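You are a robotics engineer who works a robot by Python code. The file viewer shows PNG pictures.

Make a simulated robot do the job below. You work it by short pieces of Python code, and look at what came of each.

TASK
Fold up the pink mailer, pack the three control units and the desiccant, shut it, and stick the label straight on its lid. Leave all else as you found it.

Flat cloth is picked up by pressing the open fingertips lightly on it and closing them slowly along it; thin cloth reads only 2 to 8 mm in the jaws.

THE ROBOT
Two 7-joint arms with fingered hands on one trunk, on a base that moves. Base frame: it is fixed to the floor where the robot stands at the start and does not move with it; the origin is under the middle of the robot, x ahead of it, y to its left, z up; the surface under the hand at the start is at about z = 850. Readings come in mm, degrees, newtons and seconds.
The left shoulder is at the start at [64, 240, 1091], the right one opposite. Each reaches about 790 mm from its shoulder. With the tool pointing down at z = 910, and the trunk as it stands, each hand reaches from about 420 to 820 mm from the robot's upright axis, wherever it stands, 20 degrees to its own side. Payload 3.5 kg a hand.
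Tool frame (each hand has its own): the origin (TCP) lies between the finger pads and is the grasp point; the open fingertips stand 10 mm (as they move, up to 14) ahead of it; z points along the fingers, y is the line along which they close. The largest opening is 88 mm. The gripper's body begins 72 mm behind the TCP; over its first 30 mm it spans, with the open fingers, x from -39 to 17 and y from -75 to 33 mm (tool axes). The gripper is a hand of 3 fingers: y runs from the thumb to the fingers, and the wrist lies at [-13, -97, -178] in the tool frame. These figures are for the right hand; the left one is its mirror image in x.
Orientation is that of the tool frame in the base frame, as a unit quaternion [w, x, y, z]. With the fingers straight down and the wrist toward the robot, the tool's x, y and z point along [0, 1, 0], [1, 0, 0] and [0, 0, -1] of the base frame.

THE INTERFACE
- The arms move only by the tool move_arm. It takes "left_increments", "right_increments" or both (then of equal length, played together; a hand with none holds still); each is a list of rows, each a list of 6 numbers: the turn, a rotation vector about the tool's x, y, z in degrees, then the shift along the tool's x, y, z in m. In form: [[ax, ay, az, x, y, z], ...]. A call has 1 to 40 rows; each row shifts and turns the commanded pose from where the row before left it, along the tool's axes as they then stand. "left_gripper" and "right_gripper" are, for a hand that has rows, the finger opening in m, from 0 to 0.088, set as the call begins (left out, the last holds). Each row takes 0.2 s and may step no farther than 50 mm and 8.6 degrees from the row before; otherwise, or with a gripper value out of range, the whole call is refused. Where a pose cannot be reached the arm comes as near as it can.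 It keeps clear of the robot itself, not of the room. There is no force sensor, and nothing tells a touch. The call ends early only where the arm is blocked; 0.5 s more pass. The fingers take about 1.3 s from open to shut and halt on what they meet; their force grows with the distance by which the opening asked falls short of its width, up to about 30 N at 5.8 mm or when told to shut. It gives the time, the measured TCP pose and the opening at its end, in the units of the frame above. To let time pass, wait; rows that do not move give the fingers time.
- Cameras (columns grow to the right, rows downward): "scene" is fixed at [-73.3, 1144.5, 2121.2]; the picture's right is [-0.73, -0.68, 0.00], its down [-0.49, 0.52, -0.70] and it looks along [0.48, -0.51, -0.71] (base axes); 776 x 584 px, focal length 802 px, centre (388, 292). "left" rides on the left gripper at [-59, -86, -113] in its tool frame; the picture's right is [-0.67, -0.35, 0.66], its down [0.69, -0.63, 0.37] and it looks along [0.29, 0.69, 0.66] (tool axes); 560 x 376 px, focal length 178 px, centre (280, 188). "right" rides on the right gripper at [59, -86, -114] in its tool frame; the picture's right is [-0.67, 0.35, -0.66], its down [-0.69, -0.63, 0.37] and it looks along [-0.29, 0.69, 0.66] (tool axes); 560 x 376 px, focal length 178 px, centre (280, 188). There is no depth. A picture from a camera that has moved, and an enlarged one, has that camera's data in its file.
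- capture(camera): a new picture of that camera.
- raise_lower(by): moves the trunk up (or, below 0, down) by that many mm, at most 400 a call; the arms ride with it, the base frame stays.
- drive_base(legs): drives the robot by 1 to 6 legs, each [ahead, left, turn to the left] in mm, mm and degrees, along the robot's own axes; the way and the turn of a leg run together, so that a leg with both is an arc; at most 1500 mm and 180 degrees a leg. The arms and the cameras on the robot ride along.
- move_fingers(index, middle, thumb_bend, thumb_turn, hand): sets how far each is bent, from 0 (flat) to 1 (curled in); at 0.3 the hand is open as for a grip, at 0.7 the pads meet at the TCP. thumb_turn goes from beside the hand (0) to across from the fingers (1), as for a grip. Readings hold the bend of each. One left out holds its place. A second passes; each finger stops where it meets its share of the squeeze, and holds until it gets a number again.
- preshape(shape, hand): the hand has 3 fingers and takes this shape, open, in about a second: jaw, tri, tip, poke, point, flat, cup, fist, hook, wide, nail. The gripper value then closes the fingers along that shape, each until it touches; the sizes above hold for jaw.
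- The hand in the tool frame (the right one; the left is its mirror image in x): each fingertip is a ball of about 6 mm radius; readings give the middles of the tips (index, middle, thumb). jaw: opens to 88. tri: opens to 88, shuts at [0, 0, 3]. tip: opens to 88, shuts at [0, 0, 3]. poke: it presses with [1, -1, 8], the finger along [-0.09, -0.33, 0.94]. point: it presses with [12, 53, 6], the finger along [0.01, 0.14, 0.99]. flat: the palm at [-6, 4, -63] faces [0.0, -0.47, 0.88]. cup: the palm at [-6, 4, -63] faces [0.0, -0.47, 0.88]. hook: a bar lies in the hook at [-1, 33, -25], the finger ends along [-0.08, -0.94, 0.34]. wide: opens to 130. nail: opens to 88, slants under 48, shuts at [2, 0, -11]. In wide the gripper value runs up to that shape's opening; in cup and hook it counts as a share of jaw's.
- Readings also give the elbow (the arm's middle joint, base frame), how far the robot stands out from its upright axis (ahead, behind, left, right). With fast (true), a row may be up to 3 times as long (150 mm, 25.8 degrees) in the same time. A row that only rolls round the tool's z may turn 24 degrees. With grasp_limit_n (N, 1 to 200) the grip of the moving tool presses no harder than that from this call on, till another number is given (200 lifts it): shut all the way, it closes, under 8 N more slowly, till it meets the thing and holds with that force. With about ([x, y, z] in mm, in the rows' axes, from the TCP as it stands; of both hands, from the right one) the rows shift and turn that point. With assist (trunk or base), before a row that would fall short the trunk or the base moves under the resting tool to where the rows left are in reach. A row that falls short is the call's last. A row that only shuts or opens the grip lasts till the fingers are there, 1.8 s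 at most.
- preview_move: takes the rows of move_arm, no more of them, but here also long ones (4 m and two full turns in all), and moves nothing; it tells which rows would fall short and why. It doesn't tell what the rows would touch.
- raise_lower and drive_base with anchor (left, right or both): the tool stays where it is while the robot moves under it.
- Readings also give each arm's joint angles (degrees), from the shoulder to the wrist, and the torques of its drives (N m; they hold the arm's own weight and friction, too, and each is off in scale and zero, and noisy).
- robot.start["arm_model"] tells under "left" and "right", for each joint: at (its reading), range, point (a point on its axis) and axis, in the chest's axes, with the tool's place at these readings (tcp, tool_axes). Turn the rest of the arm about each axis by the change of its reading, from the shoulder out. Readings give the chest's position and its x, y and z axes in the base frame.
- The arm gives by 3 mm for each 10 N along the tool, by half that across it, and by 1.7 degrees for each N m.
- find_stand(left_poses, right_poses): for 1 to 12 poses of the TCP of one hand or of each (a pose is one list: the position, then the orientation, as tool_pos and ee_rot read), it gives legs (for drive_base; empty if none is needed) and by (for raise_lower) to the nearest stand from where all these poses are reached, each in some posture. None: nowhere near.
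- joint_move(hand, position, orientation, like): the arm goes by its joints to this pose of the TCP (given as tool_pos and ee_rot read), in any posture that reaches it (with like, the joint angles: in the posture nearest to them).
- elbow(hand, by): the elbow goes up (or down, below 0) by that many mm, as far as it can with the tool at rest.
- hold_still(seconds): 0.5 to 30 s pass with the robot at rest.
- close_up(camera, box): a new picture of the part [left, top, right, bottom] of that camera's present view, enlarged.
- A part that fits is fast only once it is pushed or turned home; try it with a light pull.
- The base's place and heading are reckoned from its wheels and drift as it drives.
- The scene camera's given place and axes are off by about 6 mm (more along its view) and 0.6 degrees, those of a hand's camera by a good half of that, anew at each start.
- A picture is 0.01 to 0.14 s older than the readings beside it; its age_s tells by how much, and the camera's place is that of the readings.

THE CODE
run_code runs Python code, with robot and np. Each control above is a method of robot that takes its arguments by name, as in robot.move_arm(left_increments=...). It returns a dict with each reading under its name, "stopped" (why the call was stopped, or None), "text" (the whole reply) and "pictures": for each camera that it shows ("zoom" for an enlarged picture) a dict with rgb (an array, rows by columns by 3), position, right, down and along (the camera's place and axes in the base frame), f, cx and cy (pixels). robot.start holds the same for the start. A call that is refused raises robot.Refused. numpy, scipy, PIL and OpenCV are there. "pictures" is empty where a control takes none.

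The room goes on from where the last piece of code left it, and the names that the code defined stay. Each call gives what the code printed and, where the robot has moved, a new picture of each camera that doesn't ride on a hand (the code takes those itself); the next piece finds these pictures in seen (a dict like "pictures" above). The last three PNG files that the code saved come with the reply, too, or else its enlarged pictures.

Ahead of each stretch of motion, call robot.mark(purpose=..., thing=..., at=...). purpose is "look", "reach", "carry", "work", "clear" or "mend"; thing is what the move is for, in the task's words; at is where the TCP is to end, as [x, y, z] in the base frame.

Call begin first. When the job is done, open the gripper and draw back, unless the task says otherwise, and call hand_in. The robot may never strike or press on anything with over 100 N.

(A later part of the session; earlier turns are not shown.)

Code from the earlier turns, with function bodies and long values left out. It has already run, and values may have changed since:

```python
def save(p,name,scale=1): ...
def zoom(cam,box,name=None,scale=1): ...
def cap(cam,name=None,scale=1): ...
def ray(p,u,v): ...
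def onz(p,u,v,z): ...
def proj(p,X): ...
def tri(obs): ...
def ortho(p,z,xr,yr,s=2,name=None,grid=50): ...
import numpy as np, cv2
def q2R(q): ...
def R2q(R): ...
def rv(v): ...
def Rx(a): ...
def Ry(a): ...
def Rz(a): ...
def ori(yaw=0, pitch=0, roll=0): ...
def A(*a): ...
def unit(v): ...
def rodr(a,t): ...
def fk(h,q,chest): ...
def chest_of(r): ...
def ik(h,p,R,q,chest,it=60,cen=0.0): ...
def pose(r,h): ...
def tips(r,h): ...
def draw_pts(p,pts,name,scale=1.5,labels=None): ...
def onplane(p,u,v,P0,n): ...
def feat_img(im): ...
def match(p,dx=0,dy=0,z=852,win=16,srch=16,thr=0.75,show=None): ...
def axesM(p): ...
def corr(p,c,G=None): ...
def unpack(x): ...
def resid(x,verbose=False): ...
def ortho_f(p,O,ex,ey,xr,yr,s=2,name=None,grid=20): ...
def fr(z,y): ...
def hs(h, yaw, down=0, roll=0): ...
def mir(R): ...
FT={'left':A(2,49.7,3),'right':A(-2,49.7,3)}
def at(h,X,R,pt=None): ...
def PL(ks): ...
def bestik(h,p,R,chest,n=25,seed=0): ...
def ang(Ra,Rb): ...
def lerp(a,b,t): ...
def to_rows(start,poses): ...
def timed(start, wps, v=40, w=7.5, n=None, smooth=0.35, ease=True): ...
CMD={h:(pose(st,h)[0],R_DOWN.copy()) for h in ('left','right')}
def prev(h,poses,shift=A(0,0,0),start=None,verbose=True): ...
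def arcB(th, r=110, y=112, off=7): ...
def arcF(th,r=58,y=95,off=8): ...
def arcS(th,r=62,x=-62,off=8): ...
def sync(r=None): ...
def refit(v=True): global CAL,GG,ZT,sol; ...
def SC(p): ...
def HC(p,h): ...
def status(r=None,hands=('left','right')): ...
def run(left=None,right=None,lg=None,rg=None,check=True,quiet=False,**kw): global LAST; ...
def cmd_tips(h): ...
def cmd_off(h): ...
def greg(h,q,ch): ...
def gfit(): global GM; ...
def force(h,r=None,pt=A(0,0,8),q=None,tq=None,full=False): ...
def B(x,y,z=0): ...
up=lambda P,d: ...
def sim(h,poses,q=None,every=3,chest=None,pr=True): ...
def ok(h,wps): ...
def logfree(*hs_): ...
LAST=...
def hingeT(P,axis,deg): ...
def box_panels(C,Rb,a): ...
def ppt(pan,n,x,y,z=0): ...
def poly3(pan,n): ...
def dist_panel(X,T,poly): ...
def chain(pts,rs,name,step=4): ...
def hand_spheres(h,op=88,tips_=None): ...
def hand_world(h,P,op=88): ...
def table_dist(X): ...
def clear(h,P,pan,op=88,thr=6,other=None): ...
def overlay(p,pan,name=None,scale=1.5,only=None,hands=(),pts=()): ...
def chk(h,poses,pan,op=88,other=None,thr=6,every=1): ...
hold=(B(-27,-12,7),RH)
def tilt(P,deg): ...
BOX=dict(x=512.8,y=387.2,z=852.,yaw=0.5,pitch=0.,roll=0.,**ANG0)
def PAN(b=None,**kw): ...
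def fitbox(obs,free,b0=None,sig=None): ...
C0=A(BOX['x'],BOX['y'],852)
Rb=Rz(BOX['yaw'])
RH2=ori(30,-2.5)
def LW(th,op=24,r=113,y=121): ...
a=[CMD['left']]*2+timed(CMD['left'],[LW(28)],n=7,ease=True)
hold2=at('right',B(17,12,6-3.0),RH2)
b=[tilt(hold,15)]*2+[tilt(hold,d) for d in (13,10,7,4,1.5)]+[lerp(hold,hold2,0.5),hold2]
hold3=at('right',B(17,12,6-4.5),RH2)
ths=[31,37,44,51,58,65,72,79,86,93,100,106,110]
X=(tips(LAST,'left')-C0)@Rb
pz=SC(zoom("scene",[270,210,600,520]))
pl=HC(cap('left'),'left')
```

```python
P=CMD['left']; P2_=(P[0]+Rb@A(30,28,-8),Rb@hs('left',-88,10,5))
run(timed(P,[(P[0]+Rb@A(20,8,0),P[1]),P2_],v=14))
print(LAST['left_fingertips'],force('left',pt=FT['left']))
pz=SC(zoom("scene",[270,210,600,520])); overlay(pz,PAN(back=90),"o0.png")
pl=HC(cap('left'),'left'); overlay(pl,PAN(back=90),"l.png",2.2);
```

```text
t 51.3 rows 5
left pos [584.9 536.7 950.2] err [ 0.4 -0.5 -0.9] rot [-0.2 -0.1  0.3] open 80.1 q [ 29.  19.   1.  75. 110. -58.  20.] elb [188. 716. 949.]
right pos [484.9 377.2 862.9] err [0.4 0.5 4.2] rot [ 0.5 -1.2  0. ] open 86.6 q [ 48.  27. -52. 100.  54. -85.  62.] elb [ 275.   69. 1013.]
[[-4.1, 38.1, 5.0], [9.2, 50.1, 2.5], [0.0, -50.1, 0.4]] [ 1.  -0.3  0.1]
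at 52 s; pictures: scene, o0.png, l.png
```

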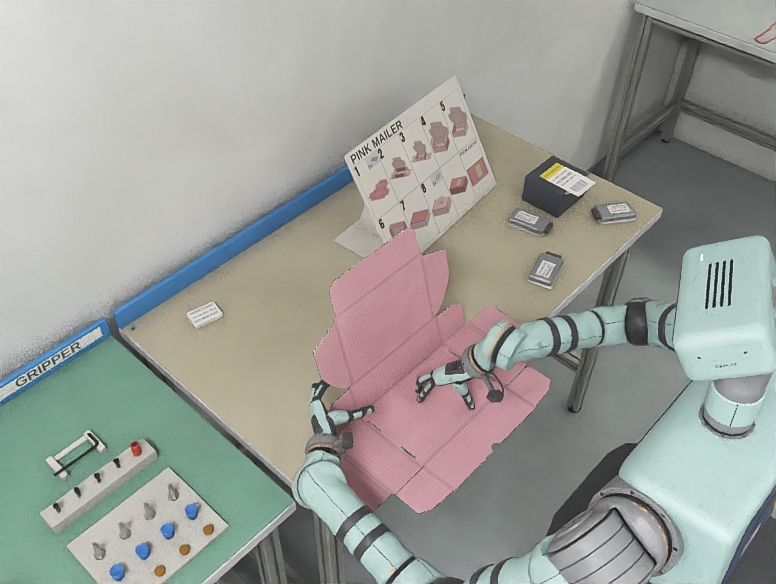

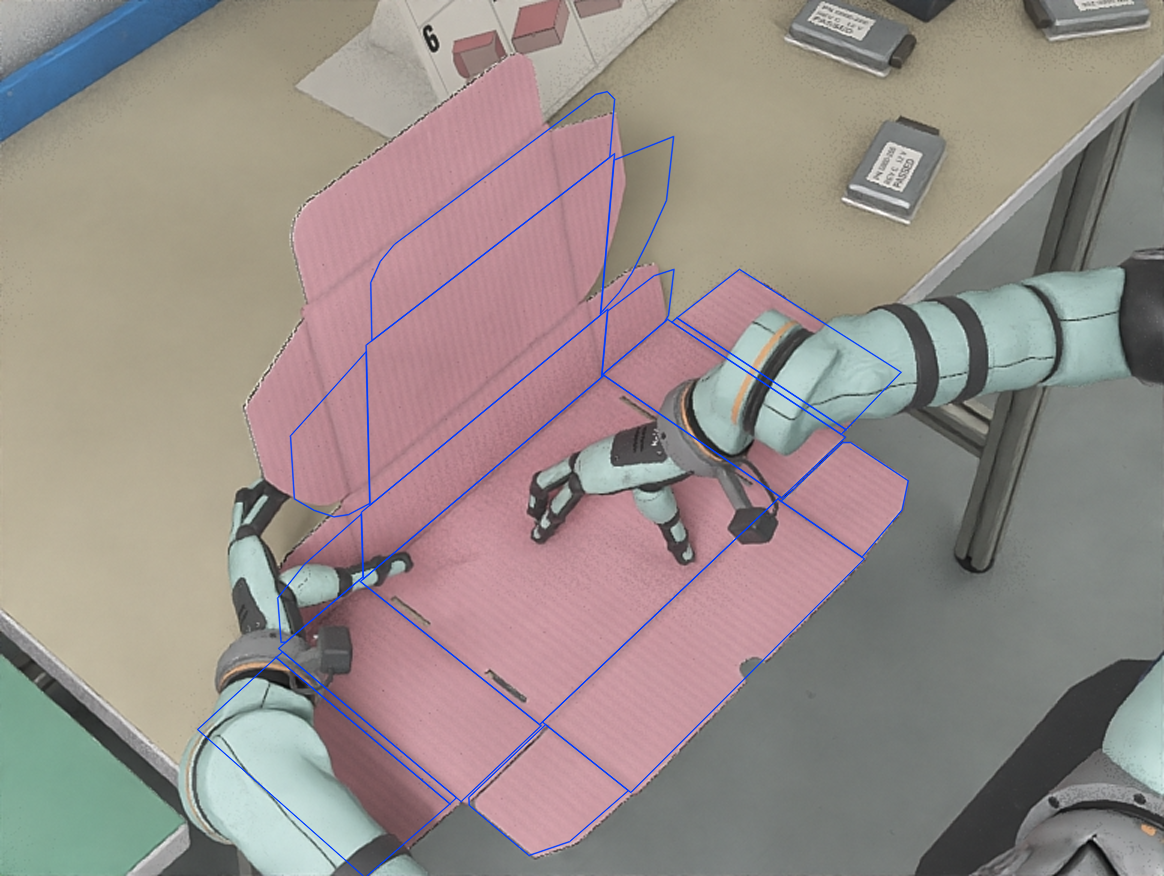

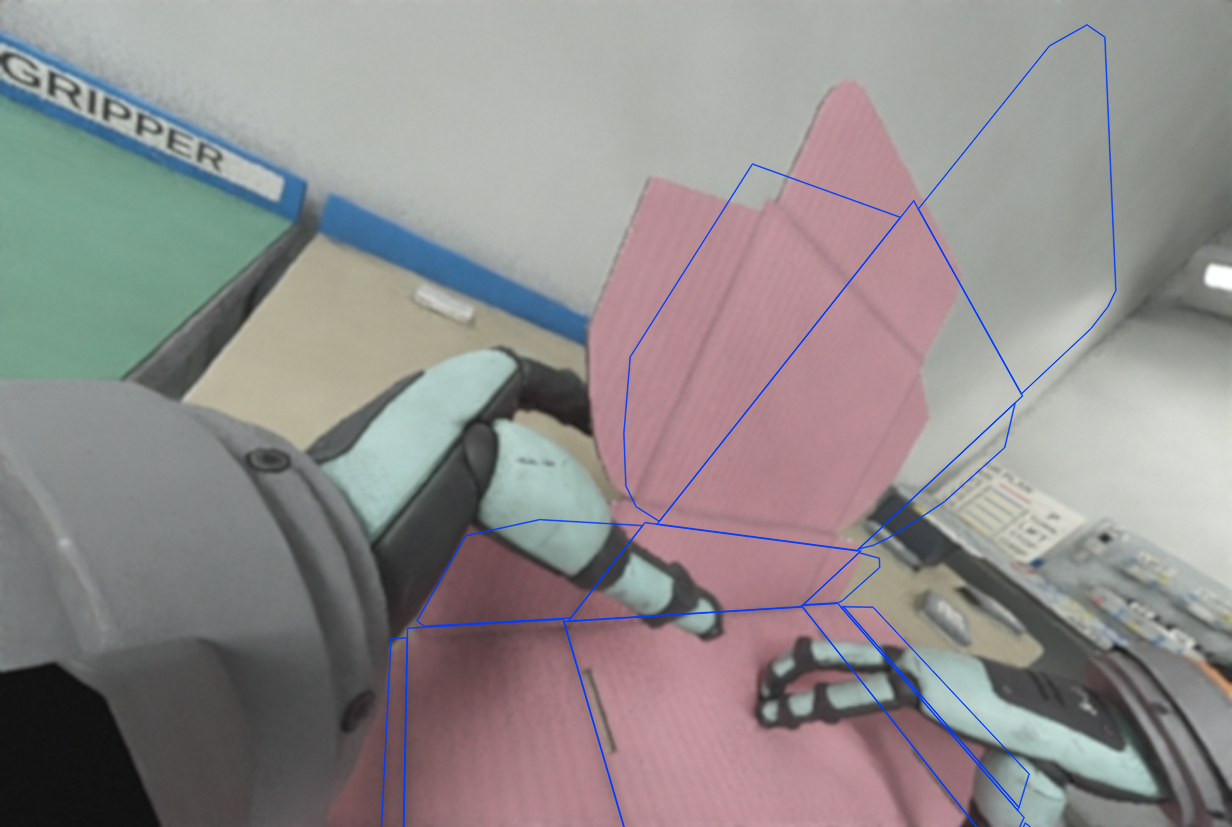

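```python
obs=[(pz,1.5,[('floor',43.3,122.1,411,611),('floor',-43.3,122.1,506,686),('front',-156.5,125.3,631,794),('lid',316,117.3,303,307),('lid',316,-117.3,549,125),('fL',287,183,246,405),('fR',287,-183,614,115),('iR',76,-283,740,269)]),
(pl,2.2,[('fL',287,183,651,178),('lid',316,117.3,769,201),('floor',43.3,122.1,600,709),('lid',316,-117.3,920,362),('back',156.5,125.3,614,499)])]
b2=fitbox(obs,['x','y','yaw','back','lid','fL'],dict(BOX,back=75))
pn=PAN(b2); T=pn['fL'][0]; print((tips(LAST,'left')-T[:3,3])@T[:3,:3], LAST['left_bend'])
zoom("left",[200,130,330,230],"c1.png",2); zoom("scene",[295,350,385,430],"c2.png",1.3);
```

```text
{'x': 508.8, 'y': 387.3, 'yaw': 0.8, 'back': 64.3, 'lid': 14.3, 'fL': 8.7} res [-0.3  0.3  0.2  0.4  3.4  0.4 -3.7 -0.1 -3.7 -2.2 -3.1 -0.  -3.1 -4.2  0.3  0.9  3.9 -0.7  2.7  0.6  0.3 -0.4  5.1  4.9 -0.6 -4.6]
[[193.5 143.9   1.5]
 [184.7 146.5 -14.1]
 [165.4 160.1  83.7]] [0.4, 0.3, 0.34, 0.97]
at 55 s; pictures: c1.png, c2.png
```

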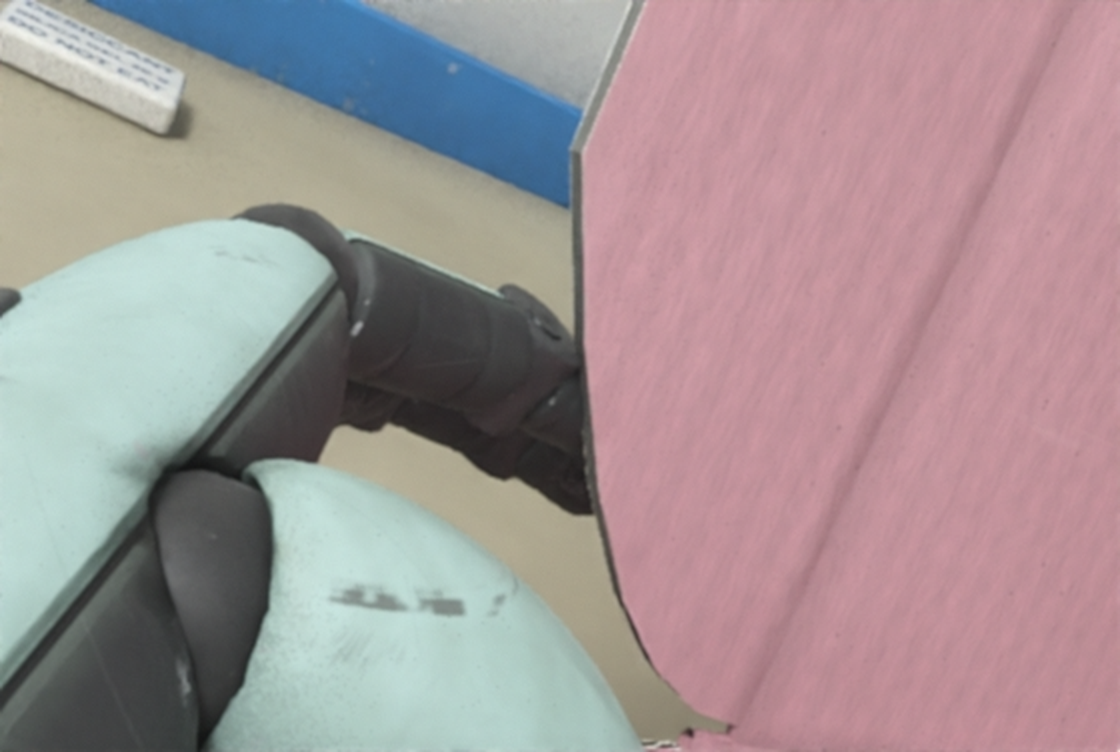

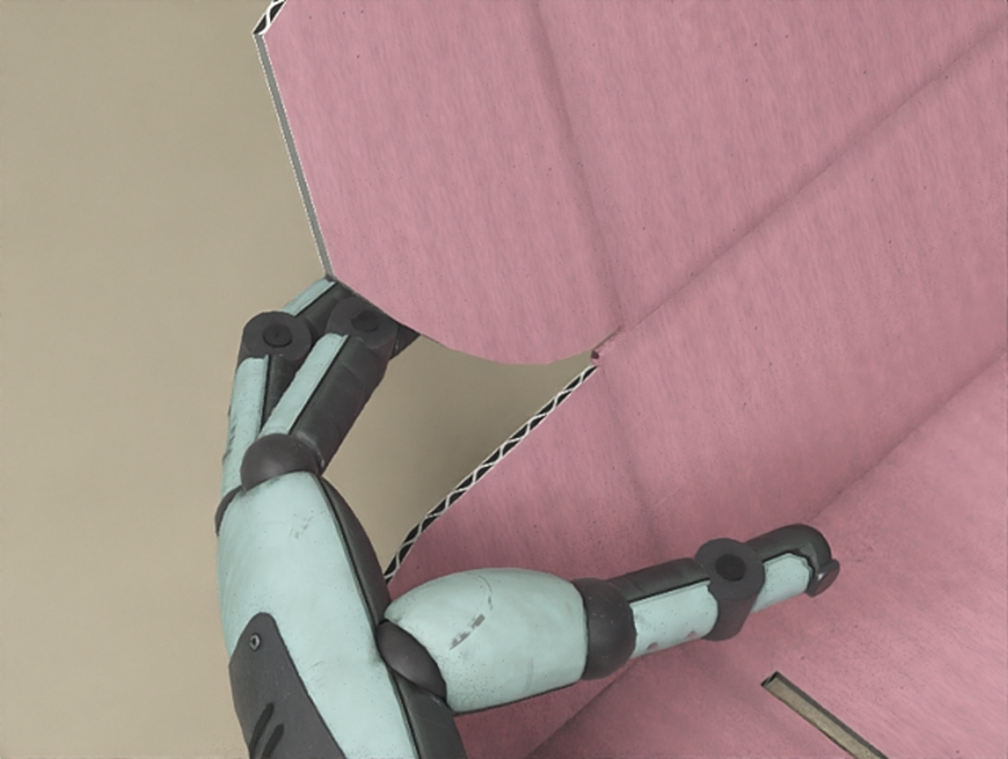

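```python
r=robot.capture(camera='left'); print([k for k in r.keys()])
pl=HC(r['pictures']['left'],'left'); pz=SC(zoom("scene",[270,210,600,520]))
overlay(pz,PAN(back=75,x=510,yaw=0.7),"o0.png"); overlay(pl,PAN(back=75,x=510,yaw=0.7),"l.png",2.2)
if 'left_fingertips' in r: print(r['left_fingertips'],r['left_opening'],force('left',r,pt=FT['left']))
```

```text
['stopped', 'text', 'taken', 'pictures']
at 57 s; pictures: o0.png, l.png
```

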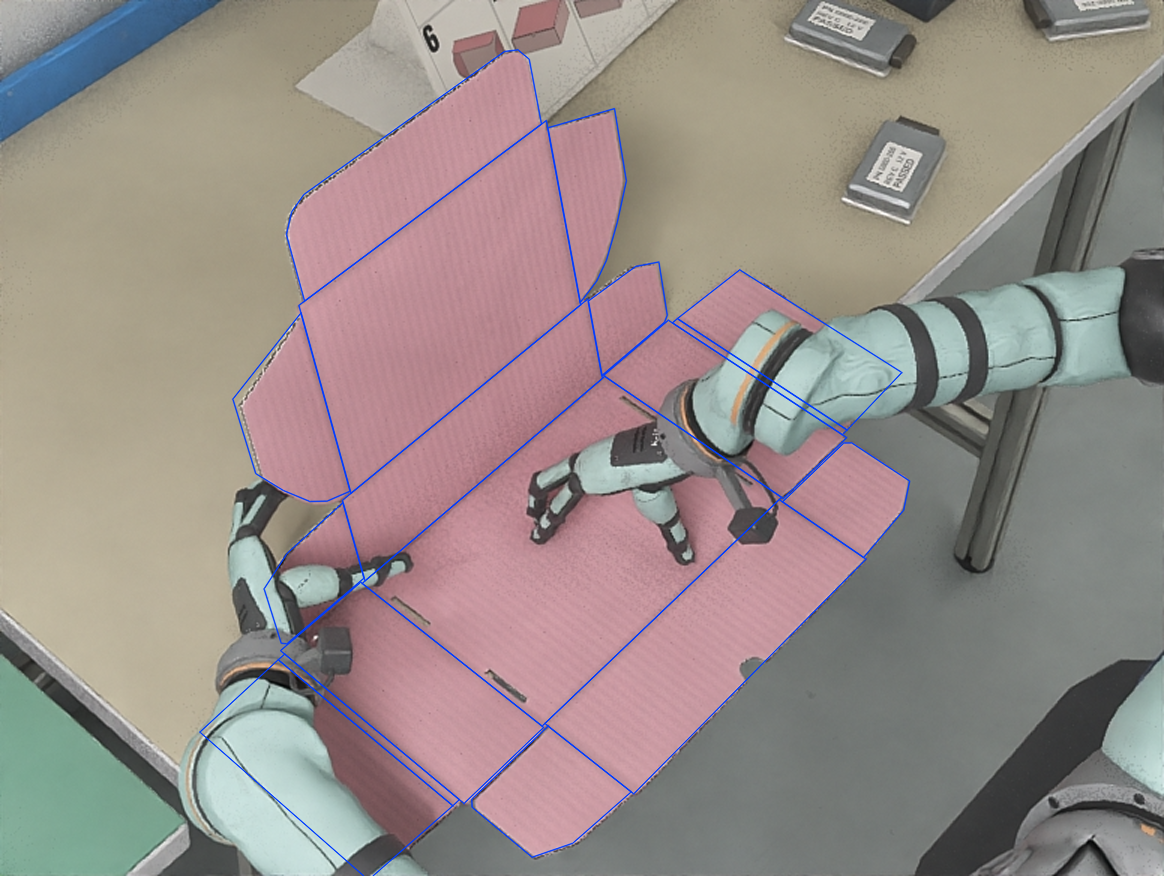

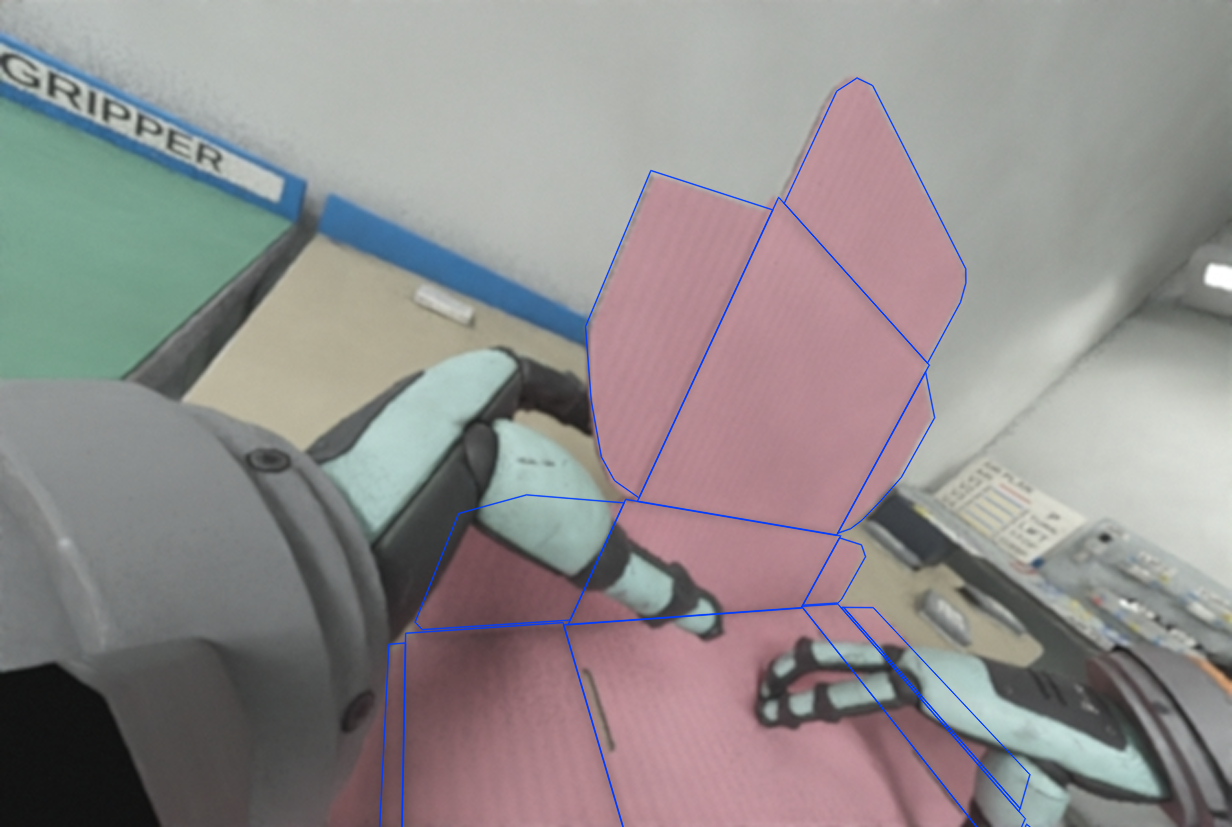

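```python
BOX.update(x=510.3,y=387.4,yaw=0.6); C0=A(BOX['x'],BOX['y'],852); Rb=Rz(BOX['yaw'])
P=CMD['left']; P2_=(P[0]+Rb@A(30,0,-4),Rb@hs('left',-88,10,-8))
robot.mark(purpose="clear",thing="pink mailer",at=P2_[0].tolist())
run(timed(P,[P2_],v=8)+[P2_]*2,lg=88)
print(LAST['left_fingertips'],force('left',pt=FT['left']))
pz=SC(zoom("scene",[270,210,600,520])); overlay(pz,PAN(back=65),"o0.png")
pl=HC(cap('left'),'left'); overlay(pl,PAN(back=65),"l.png",2.2);
```

```text
t 58.4 rows 7
left pos [614.4 536.5 947.1] err [-0.1 -1.1 -0. ] rot [-0.1 -0.3  0. ] open 79.8 q [ 35.  22.  -4.  69. 105. -56.  37.] elb [220. 723. 973.]
right pos [485.  377.5 863.2] err [0.5 0.8 4.5] rot [ 0.6 -1.3  0. ] open 86.6 q [ 48.  27. -52. 100.  54. -85.  62.] elb [ 275.   69. 1013.]
[[-4.7, 39.8, 4.0], [9.2, 50.1, 2.5], [0.0, -50.1, 0.4]] [ 0.4  0.1 -0. ]
at 59 s; pictures: scene, o0.png, l.png
```

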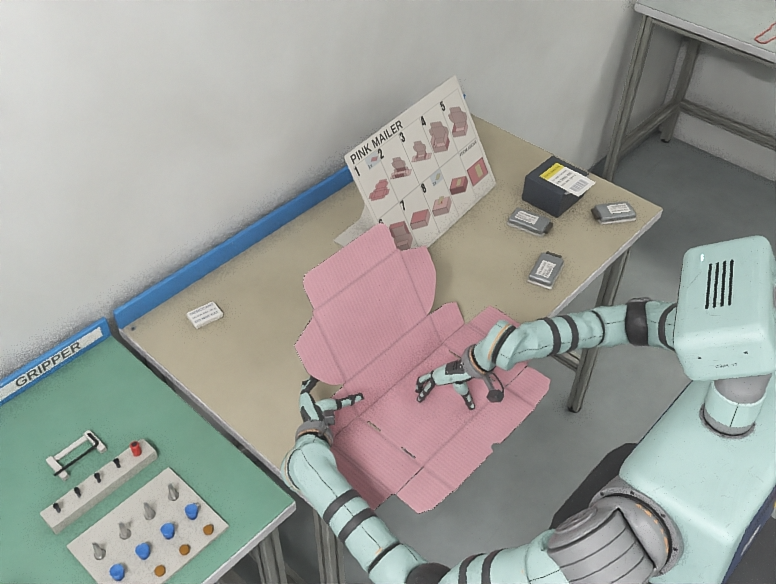

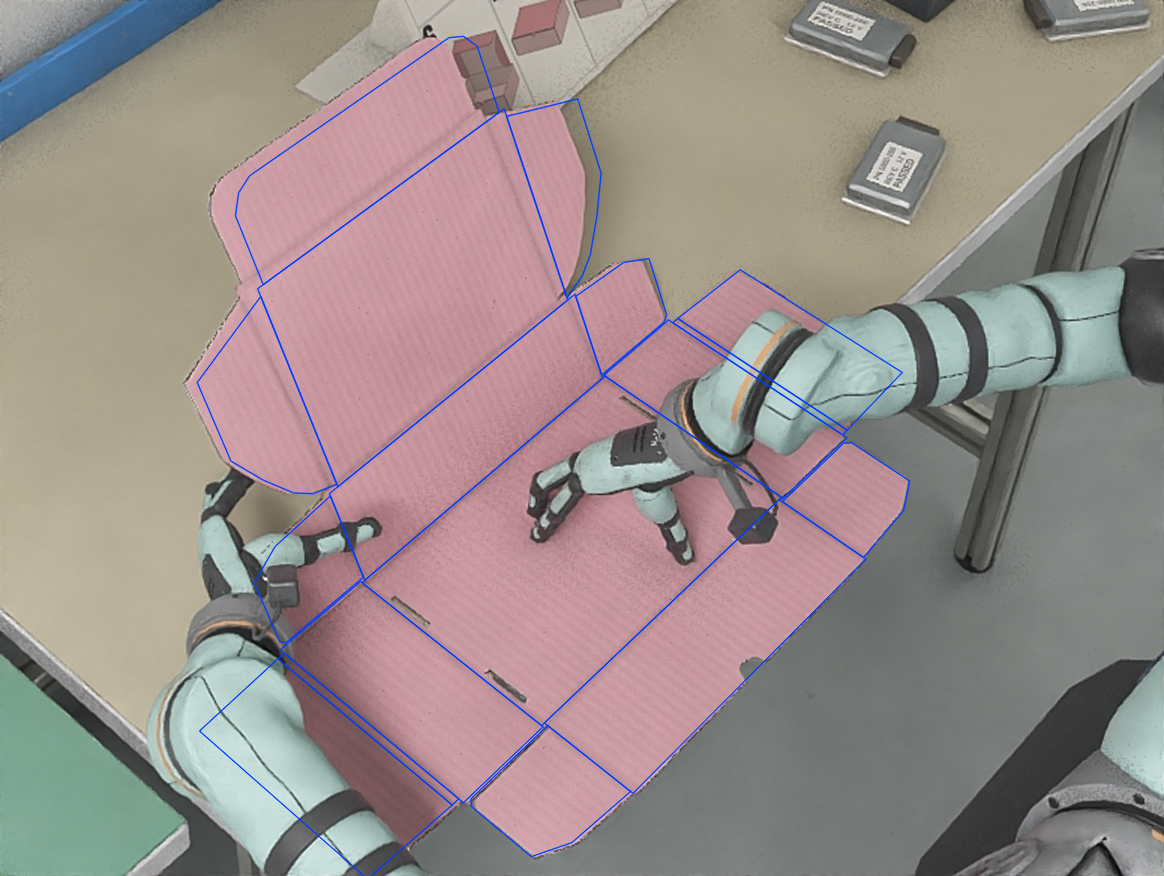

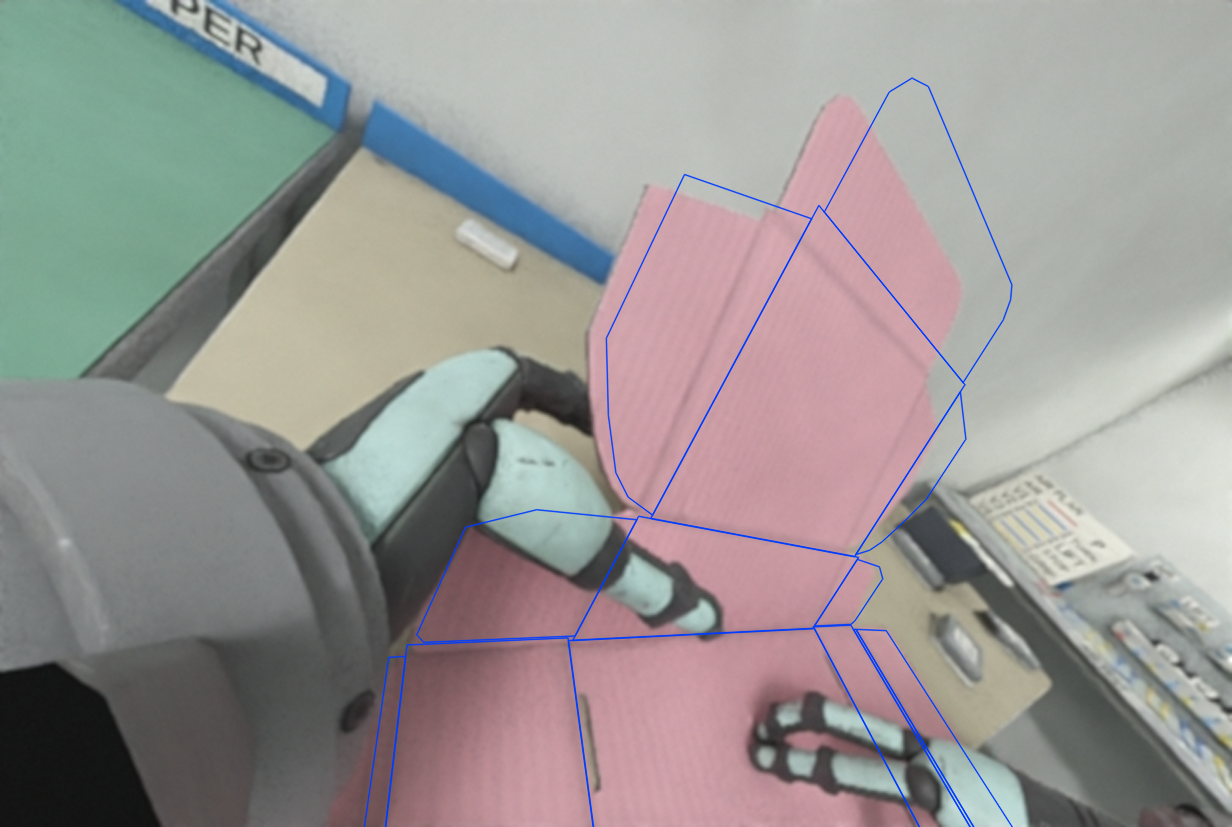

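```python
obs=[(pz,1.5,[('lid',316,117.3,238,286),('lid',316,-117.3,480,108),('fL',287,183,187,385),('fR',287,-183,560,102),('floor',43.3,122.1,411,611),('floor',-43.3,122.1,506,686),('iR',76,-283,740,269)]),
(pl,2.2,[('fL',287,183,649,186),('lid',316,117.3,767,210),('back',156.5,125.3,616,514)])]
b2=fitbox(obs,['back','lid','fL','fR'],dict(BOX,back=60),sig=dict(lid=3))
pn=PAN(b2); T=pn['fL'][0]; print((tips(LAST,'left')-T[:3,3])@T[:3,:3], LAST['left_bend'],LAST['left_joint torques'],LAST['right_joint torques'])
print(clear('left',pose(LAST,'left'),pn,80,10))
zoom("left",[200,130,330,230],"c1.png",2); zoom("scene",[285,345,385,430],"c2.png",1.3);
```

```text
{'back': 49.5, 'lid': 13.4, 'fL': 7.5, 'fR': 5.5} res [-2.  -0.3  0.   0.1 -1.8 -3.2  0.2 -1.8 -1.6 -0.9 -1.5 -0.6  0.2  0.6  3.5  0.6  1.1  2.6  0.6 -8.3]
[[196.4 145.8  -0.7]
 [187.1 148.3 -15.2]
 [162.6 155.7  82.2]] [0.38, 0.3, 0.34, 0.97] [12.05, 4.76, 2.35, 5.09, 0.36, 0.25, -0.05] [6.35, 1.35, 1.89, 0.52, 0.6, -0.28, 0.07]
['fL:idx1 -8']
at 62 s; pictures: c1.png, c2.png
```

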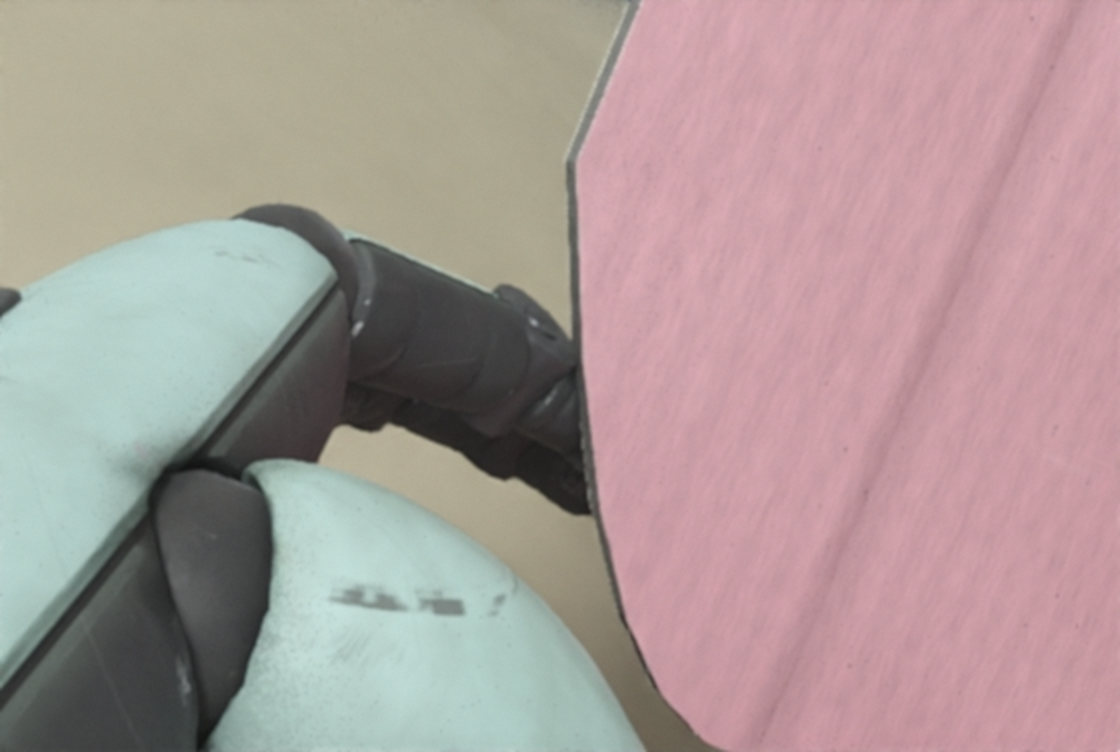

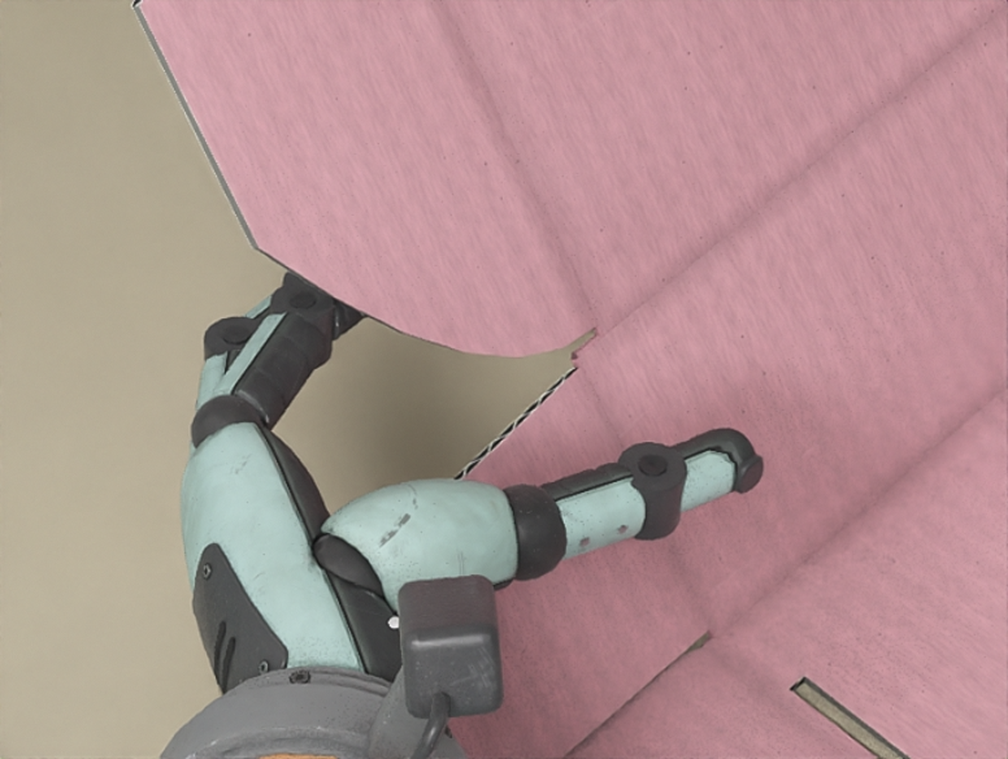

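```python
def LW2(th,y=138,r=116):
    R=Rb@hs('left',np.interp(th,[60,110,155],[-88,-90,-90]),np.interp(th,[60,110,155],[10,12,22]),np.interp(th,[60,90,120,155],[-8,2,8,12]))
    t=np.radians(th); nrm=Rb@A(np.sin(t),0,-np.cos(t))
    c=B(81.7+r*np.cos(t),y,r*np.sin(t))
    T=np.array([[-5,46,3],[9.3,50.4,3.3]])@R.T; d=(T-R@FT['left'])@nrm
    return at('left',c+nrm*(8-d.min()),R)
def RLow(x,pitch,press=3.5,yaw=25,y=12): return at('right',B(x,y,7-press),Rb@ori(yaw,pitch))
def nothumb(c): return [s for s in c if 'thb' not in s]
def clear2(h,P,pan,op=88,thr=6,skip=()):
    X,r,nm=hand_world(h,P,op); k=np.array([not any(s in n for s in skip) for n in nm]); X,r=X[k],r[k]; nm=np.array(nm)[k]; res=[]
    for n,(T,poly) in pan.items():
        d=dist_panel(X,T,poly)-r
        for g in sorted(set(x[:3] for x in nm[d<thr])):
            m=np.array([x.startswith(g) for x in nm]); i=np.where(m)[0][d[m].argmin()]; res.append('%s:%s %.0f'%(n,nm[i],d[i]))
    d=table_dist(X)-r; i=d.argmin()
    if d[i]<thr: res.append('TABLE:%s %.0f'%(nm[i],d[i]))
    return res
ths=[64,71,78,85,92,99,106,113,120,127,134,140,146,151,155]
for th in ths[::2]:
    x=np.interp(th,[120,155],[15,-12]); pn=PAN(back=th)
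    print(th,clear2('left',LW2(th),pn,84,6),clear2('right',RLow(x,30),pn,88,12,skip=('thb',)))
sim('left',[LW2(t) for t in ths]); print(ok('left',[LW2(t) for t in ths]))
pr=timed(CMD['right'],[RLow(15,30),RLow(-12,30)]); sim('right',pr,every=2); print(ok('right',pr))
```

```text
64 ['fL:idx1 -8'] ['floor:idx2 -3', 'floor:mid2 -2', 'TABLE:idx2 -1']
78 ['fL:idx1 -8', 'fL:mid2 5'] ['floor:idx2 -3', 'floor:mid2 -2', 'TABLE:idx2 -1']
92 ['fL:idx1 -8', 'fL:mid2 3'] ['floor:idx2 -3', 'floor:mid2 -2', 'TABLE:idx2 -1']
106 ['fL:idx0 -8', 'fL:mid2 0'] ['floor:idx2 -3', 'floor:mid2 -2', 'TABLE:idx2 -1']
120 ['fL:idx0 -6', 'fL:mid2 -2'] ['floor:idx2 -3', 'floor:mid2 -2', 'TABLE:idx2 -1']
134 ['fL:idx0 3', 'fL:mid2 -1'] ['floor:idx2 -3', 'floor:mid2 -2', 'TABLE:idx2 -1']
146 ['fL:mid2 -1'] ['floor:idx2 -3', 'floor:mid2 -2', 'TABLE:idx2 -1']
155 ['fL:mid2 -1', 'fL:thb0 4'] ['floor:idx2 -3', 'floor:mid2 -2', 'lid:flange0 2', 'lid:idx0 8', 'lid:mid0 -3', 'lid:palm0 2', 'lid:wrist0 8', 'tuck:flange0 2', 'tuck:wrist0 -13', 'TABLE:idx2 -1']
0 [ 33.  22.  -5.  73. 103. -55.  39.] elb [214. 723. 967.] 
3 [ 26.  22.  -3.  84. 103. -57.  35.] elb [178. 729. 947.] 
6 [ 18.  21.  -1.  93. 105. -58.  30.] elb [139. 730. 930.] 
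9 [ 12.  21.  -1. 100. 104. -59.  26.] elb [102. 733. 921.] 
12 [  6.  20.  -1. 103. 102. -59.  21.] elb [ 74. 733. 916.] 
14 [  5.  20.  -2. 103. 102. -59.  17.] elb [ 63. 732. 914.] 
every row is in reach
0 [ 46.  27. -53.  99.  50. -82.  62.] elb [ 267.   67. 1006.] 
2 [ 39.  28. -53. 103.  29. -69.  64.] elb [234.  54. 980.] 
4 [ 30.  27. -53. 104.   6. -56.  68.] elb [195.  51. 953.] 
6 [ 23.  26. -53. 107.  -6. -53.  70.] elb [159.  49. 936.] 
every row is in reach
at 64 s; pictures: scene
```

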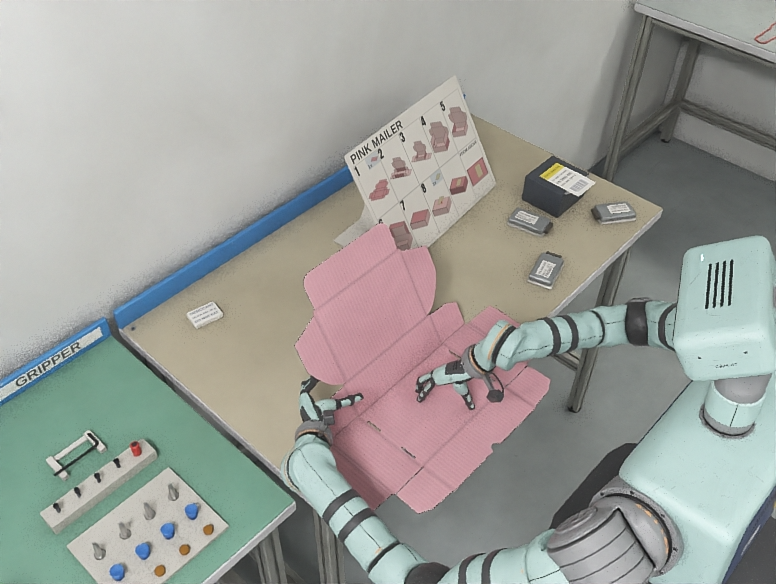

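```python
robot.mark(purpose="work",thing="pink mailer",at=RLow(15,34)[0].tolist())
LAST=robot.move_fingers(thumb_bend=0.1,thumb_turn=0.0,hand='right'); status(); print(LAST['right_fingertips'],LAST['right_bend'],force('right',pt=FT['right']))
zoom("scene",[400,320,540,425],"c2.png",1.3);
```

```text
left pos [614.9 536.7 947. ] err [ 0.4 -0.9 -0.1] rot [-0.1 -0.3  0. ] open 79.8 q [ 35.  22.  -4.  69. 105. -56.  36.] elb [223. 723. 971.]
right pos [485.  377.3 862.8] err [0.5 0.6 4.1] rot [ 0.5 -1.2  0. ] open 106.9 q [ 48.  27. -52. 100.  54. -85.  62.] elb [ 275.   69. 1013.]
[[5.5, 49.1, 2.5], [-9.2, 49.4, 2.7], [60.4, -56.5, -22.0]] [0.3, 0.3, 0.15, 0.5] [-2.  -2.3 11.2]
at 65 s; pictures: scene, c2.png
```

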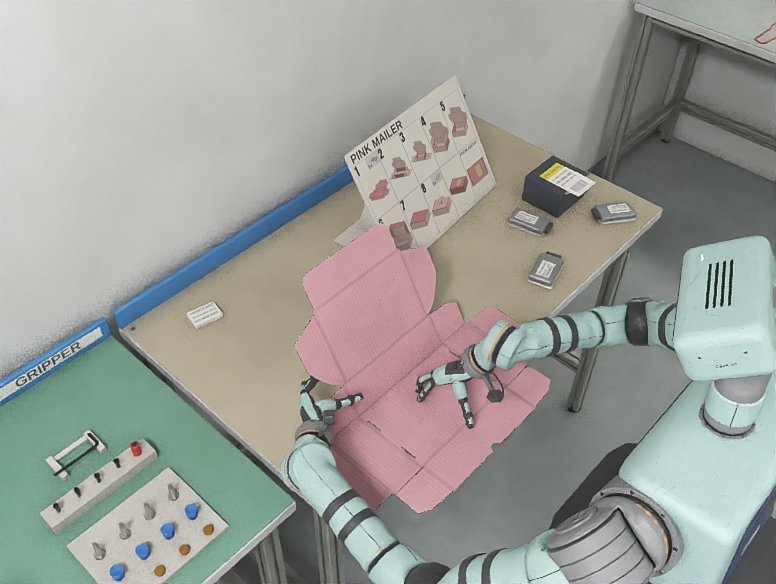

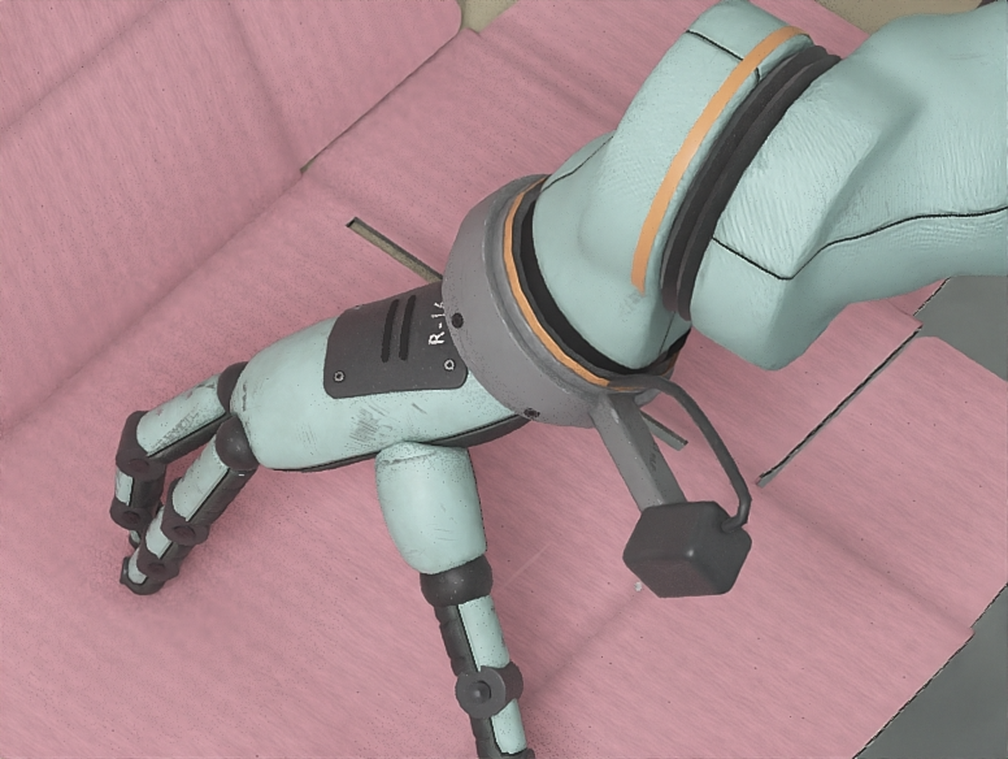

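```python
def tips_now(h):
    p,R=CMD[h]; return (cmd_tips(h)-p)@R
print(tips_now('right'),tips_now('left'))
zoom("scene",[400,320,540,445],"c2.png",1.3);
```

```text
[[  5.6  49.    1.5]
 [ -9.3  50.8   2.5]
 [ 91.1 -34.4 -72.9]] [[ -4.4  41.2   4.7]
 [  8.8  50.3   3.5]
 [  0.6 -50.1   2.2]]
at 67 s; pictures: scene, c2.png
```

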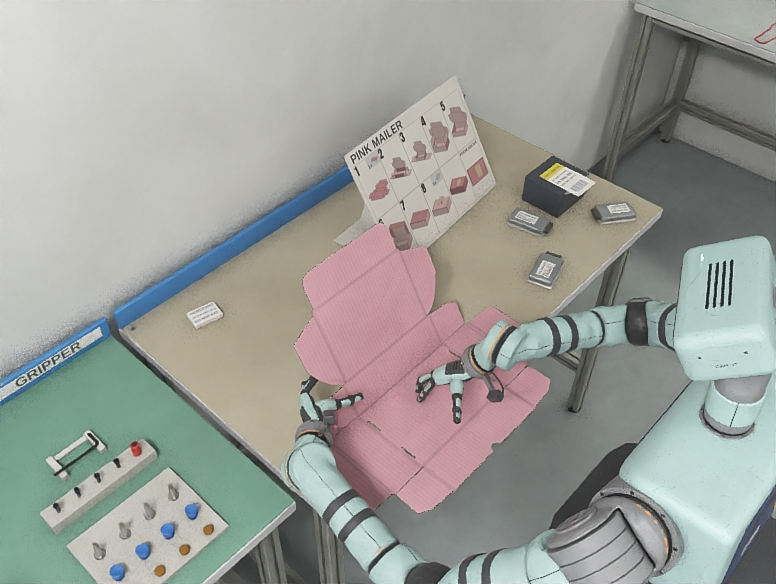

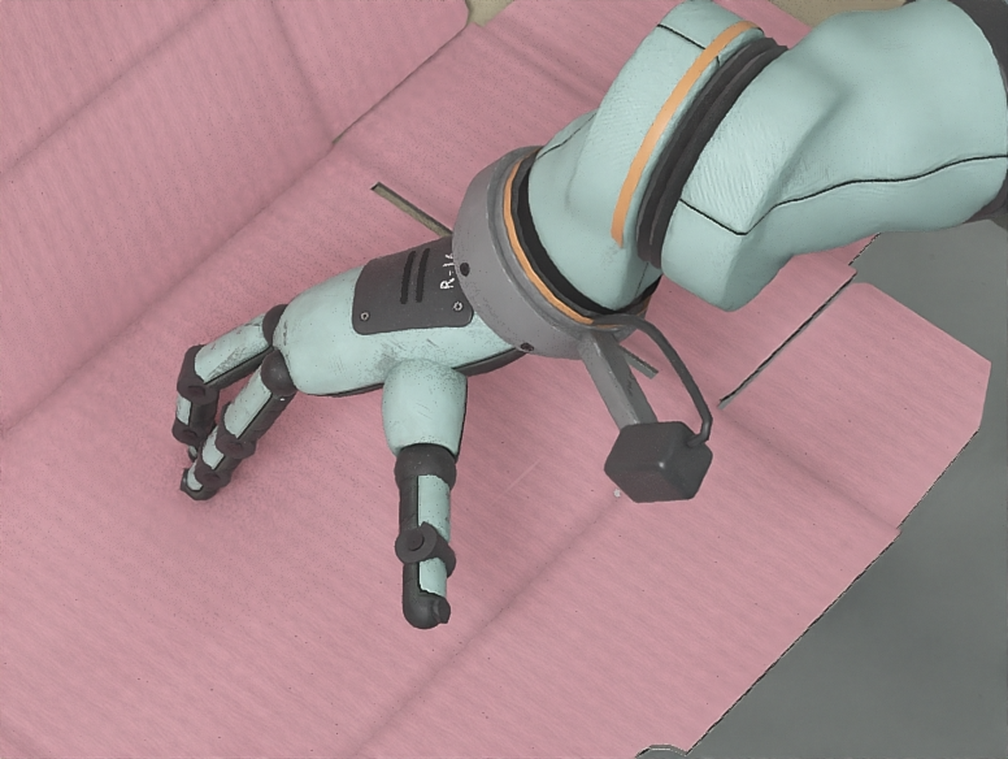

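```python
def LW2(th,y=136,r=116,op=60):
    R=Rb@hs('left',np.interp(th,[60,110,155],[-88,-92,-92]),np.interp(th,[60,110,155],[10,12,22]),np.interp(th,[60,90,120,155],[-8,2,8,12]))
    t=np.radians(th); nrm=Rb@A(np.sin(t),0,-np.cos(t)); c=B(81.7+r*np.cos(t),y,r*np.sin(t)); ft=A(2,op/2+6,3.5)
    T=np.array([[-5,op/2+4,3.5],[9.3,op/2+6,3.5]])@R.T; d=(T-R@ft)@nrm
    return at('left',c+nrm*(8-d.min()),R,ft)
for th in (70,90,110,130,142,150):
    pn=PAN(back=th); print(th,clear2('left',LW2(th),pn,60,6),clear2('right',RLow(-3,34),{k:v for k,v in pn.items() if k!='floor'},88,12,skip=('thb',)))
b=timed(CMD['right'],[at('right',B(3,12,7-3.5),Rb@ori(28,3)),RLow(-3,34,4)],v=8,w=6)
a=[LW2(t) for t in np.linspace(66,92,len(b))]; print(len(b),a[0][0]-CMD['left'][0])
robot.mark(purpose="work",thing="pink mailer",at=LW2(148)[0].tolist())
run(a,b,lg=60)
print(tips(LAST,'right'),LAST['right_fingertips'],force('right',pt=FT['right']),LAST['left_fingertips'],force('left',pt=A(0,36,3)))
pz=SC(zoom("scene",[270,210,600,520])); overlay(pz,PAN(back=92),"o0.png");
```

```text
70 ['fL:idx0 -8'] ['front:flange0 7', 'TABLE:idx2 -1']
90 ['fL:idx0 -4', 'fL:mid2 3'] ['front:flange0 7', 'TABLE:idx2 -1']
110 ['fL:idx0 3', 'fL:mid2 1'] ['front:flange0 7', 'TABLE:idx2 -1']
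130 ['fL:mid2 1'] ['front:flange0 7', 'TABLE:idx2 -1']
142 ['fL:mid2 1'] ['front:flange0 7', 'TABLE:idx2 -1']
150 ['fL:mid2 1', 'fL:thb0 1'] ['front:flange0 7', 'lid:mid0 9', 'TABLE:idx2 -1']
9 [ -1.4 -11.6  12.3]
t 69.9 rows 9
left pos [558.7 528.3 969.4] err [-1.8  0.7 -0. ] rot [-0.4  0.1 -0. ] open 59.6 q [ 26.  23.  -3.  84. 107. -57.  32.] elb [179. 734. 946.]
right pos [466.7 383.4 832.1] err [-0.9  0.8  2.4] rot [-0.  -0.2 -0.2] open 127.2 q [ 24.  27. -54. 105. -15. -49.  76.] elb [160.  48. 938.]
[[502.5 407.4 859.4]
 [511.5 395.9 857.2]
 [363.1 434.3 873.3]] [[6.2, 50.6, 1.4], [-8.0, 52.0, 5.0], [90.4, -36.0, -74.5]] [-2.6 -0.7  3.7] [[-5.3, 37.4, 3.3], [8.6, 35.8, 2.1], [0.4, -36.7, 2.1]] [0.7 0.9 0.5]
at 70 s; pictures: scene, o0.png
```

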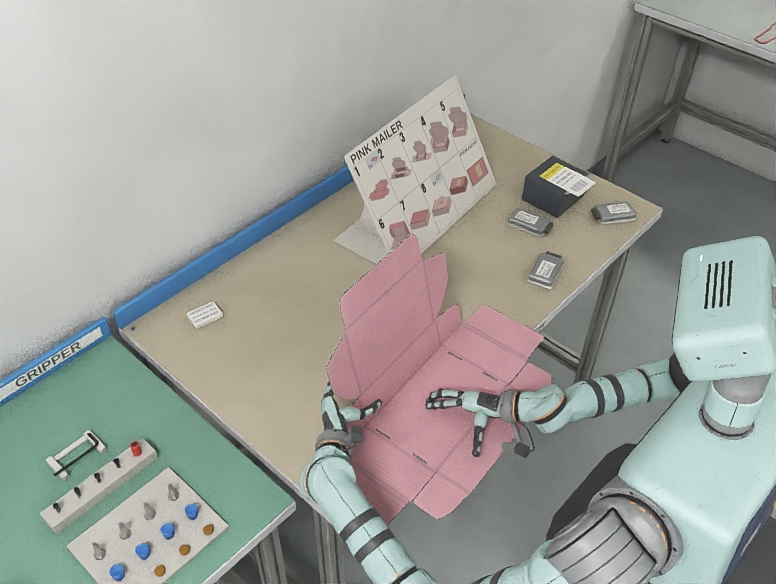

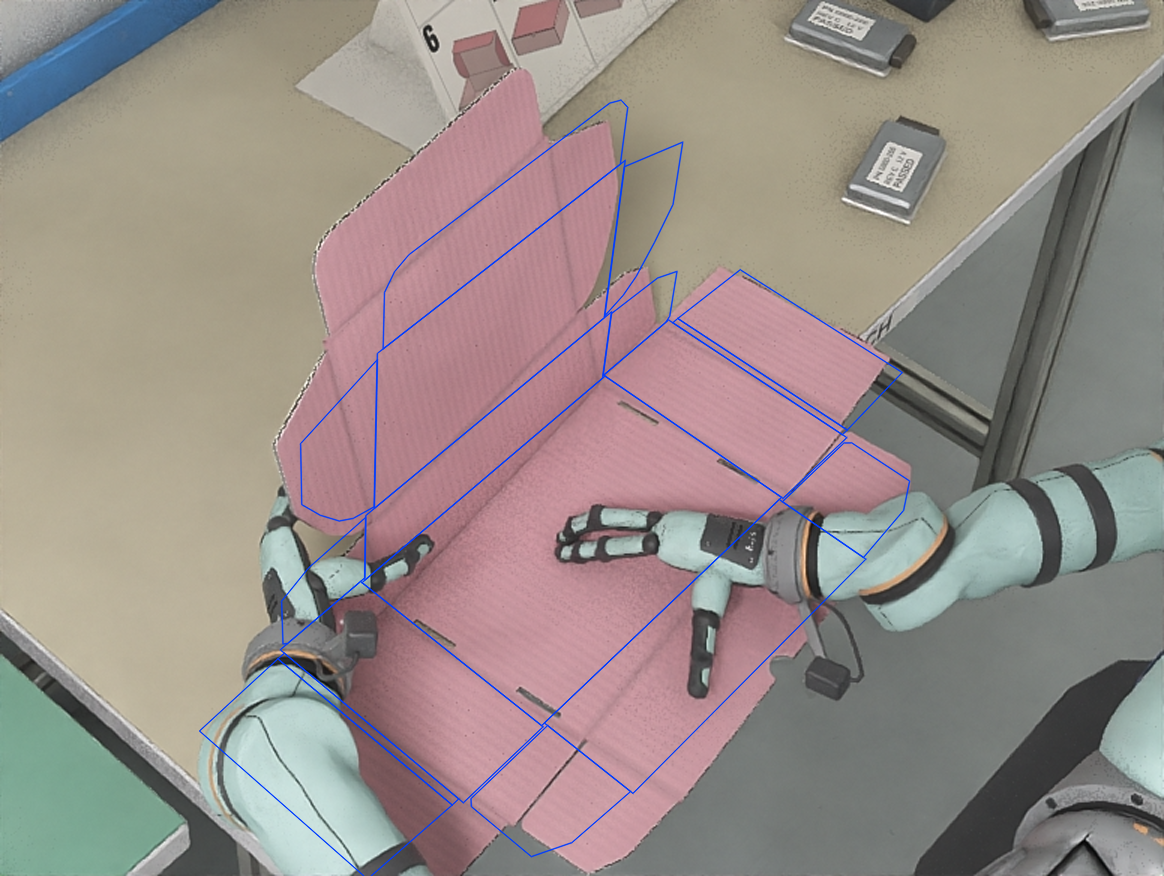

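```python
obs=[(pz,1.5,[('floor',43.3,122.1,434,633),('floor',-43.3,122.1,538,702),('floor',43.3,-122.1,638,412),('front',-156.5,125.3,692,805),('iR',76,-283,724,268),('iR',-76,-283,889,358),('lid',316,117.3,326,341),('lid',316,-117.3,544,135),('fL',287,183,278,442),('fR',287,-183,609,124)])]
b2=fitbox(obs,['x','y','yaw','back','fL'],dict(BOX,back=80))
overlay(pz,PAN(b2),"o0.png"); pl=HC(cap('left'),'left'); overlay(pl,PAN(b2),"l.png",2.2); pr_=HC(cap('right'),'right'); overlay(pr_,PAN(b2),"r.png",2.2);
```

```text
{'x': 496.2, 'y': 386.3, 'yaw': 6.1, 'back': 77.1, 'fL': 8.7} res [ 0.   0.9  0.5  0.5  0.9  0.6 -7.2 -2.6 -2.3 -1.   2.8 -0.1 -0.9 -0.2  2.5  0.2 -0.3  1.8 -0.2 -4.2]
at 70 s; pictures: o0.png, l.png, r.png
```

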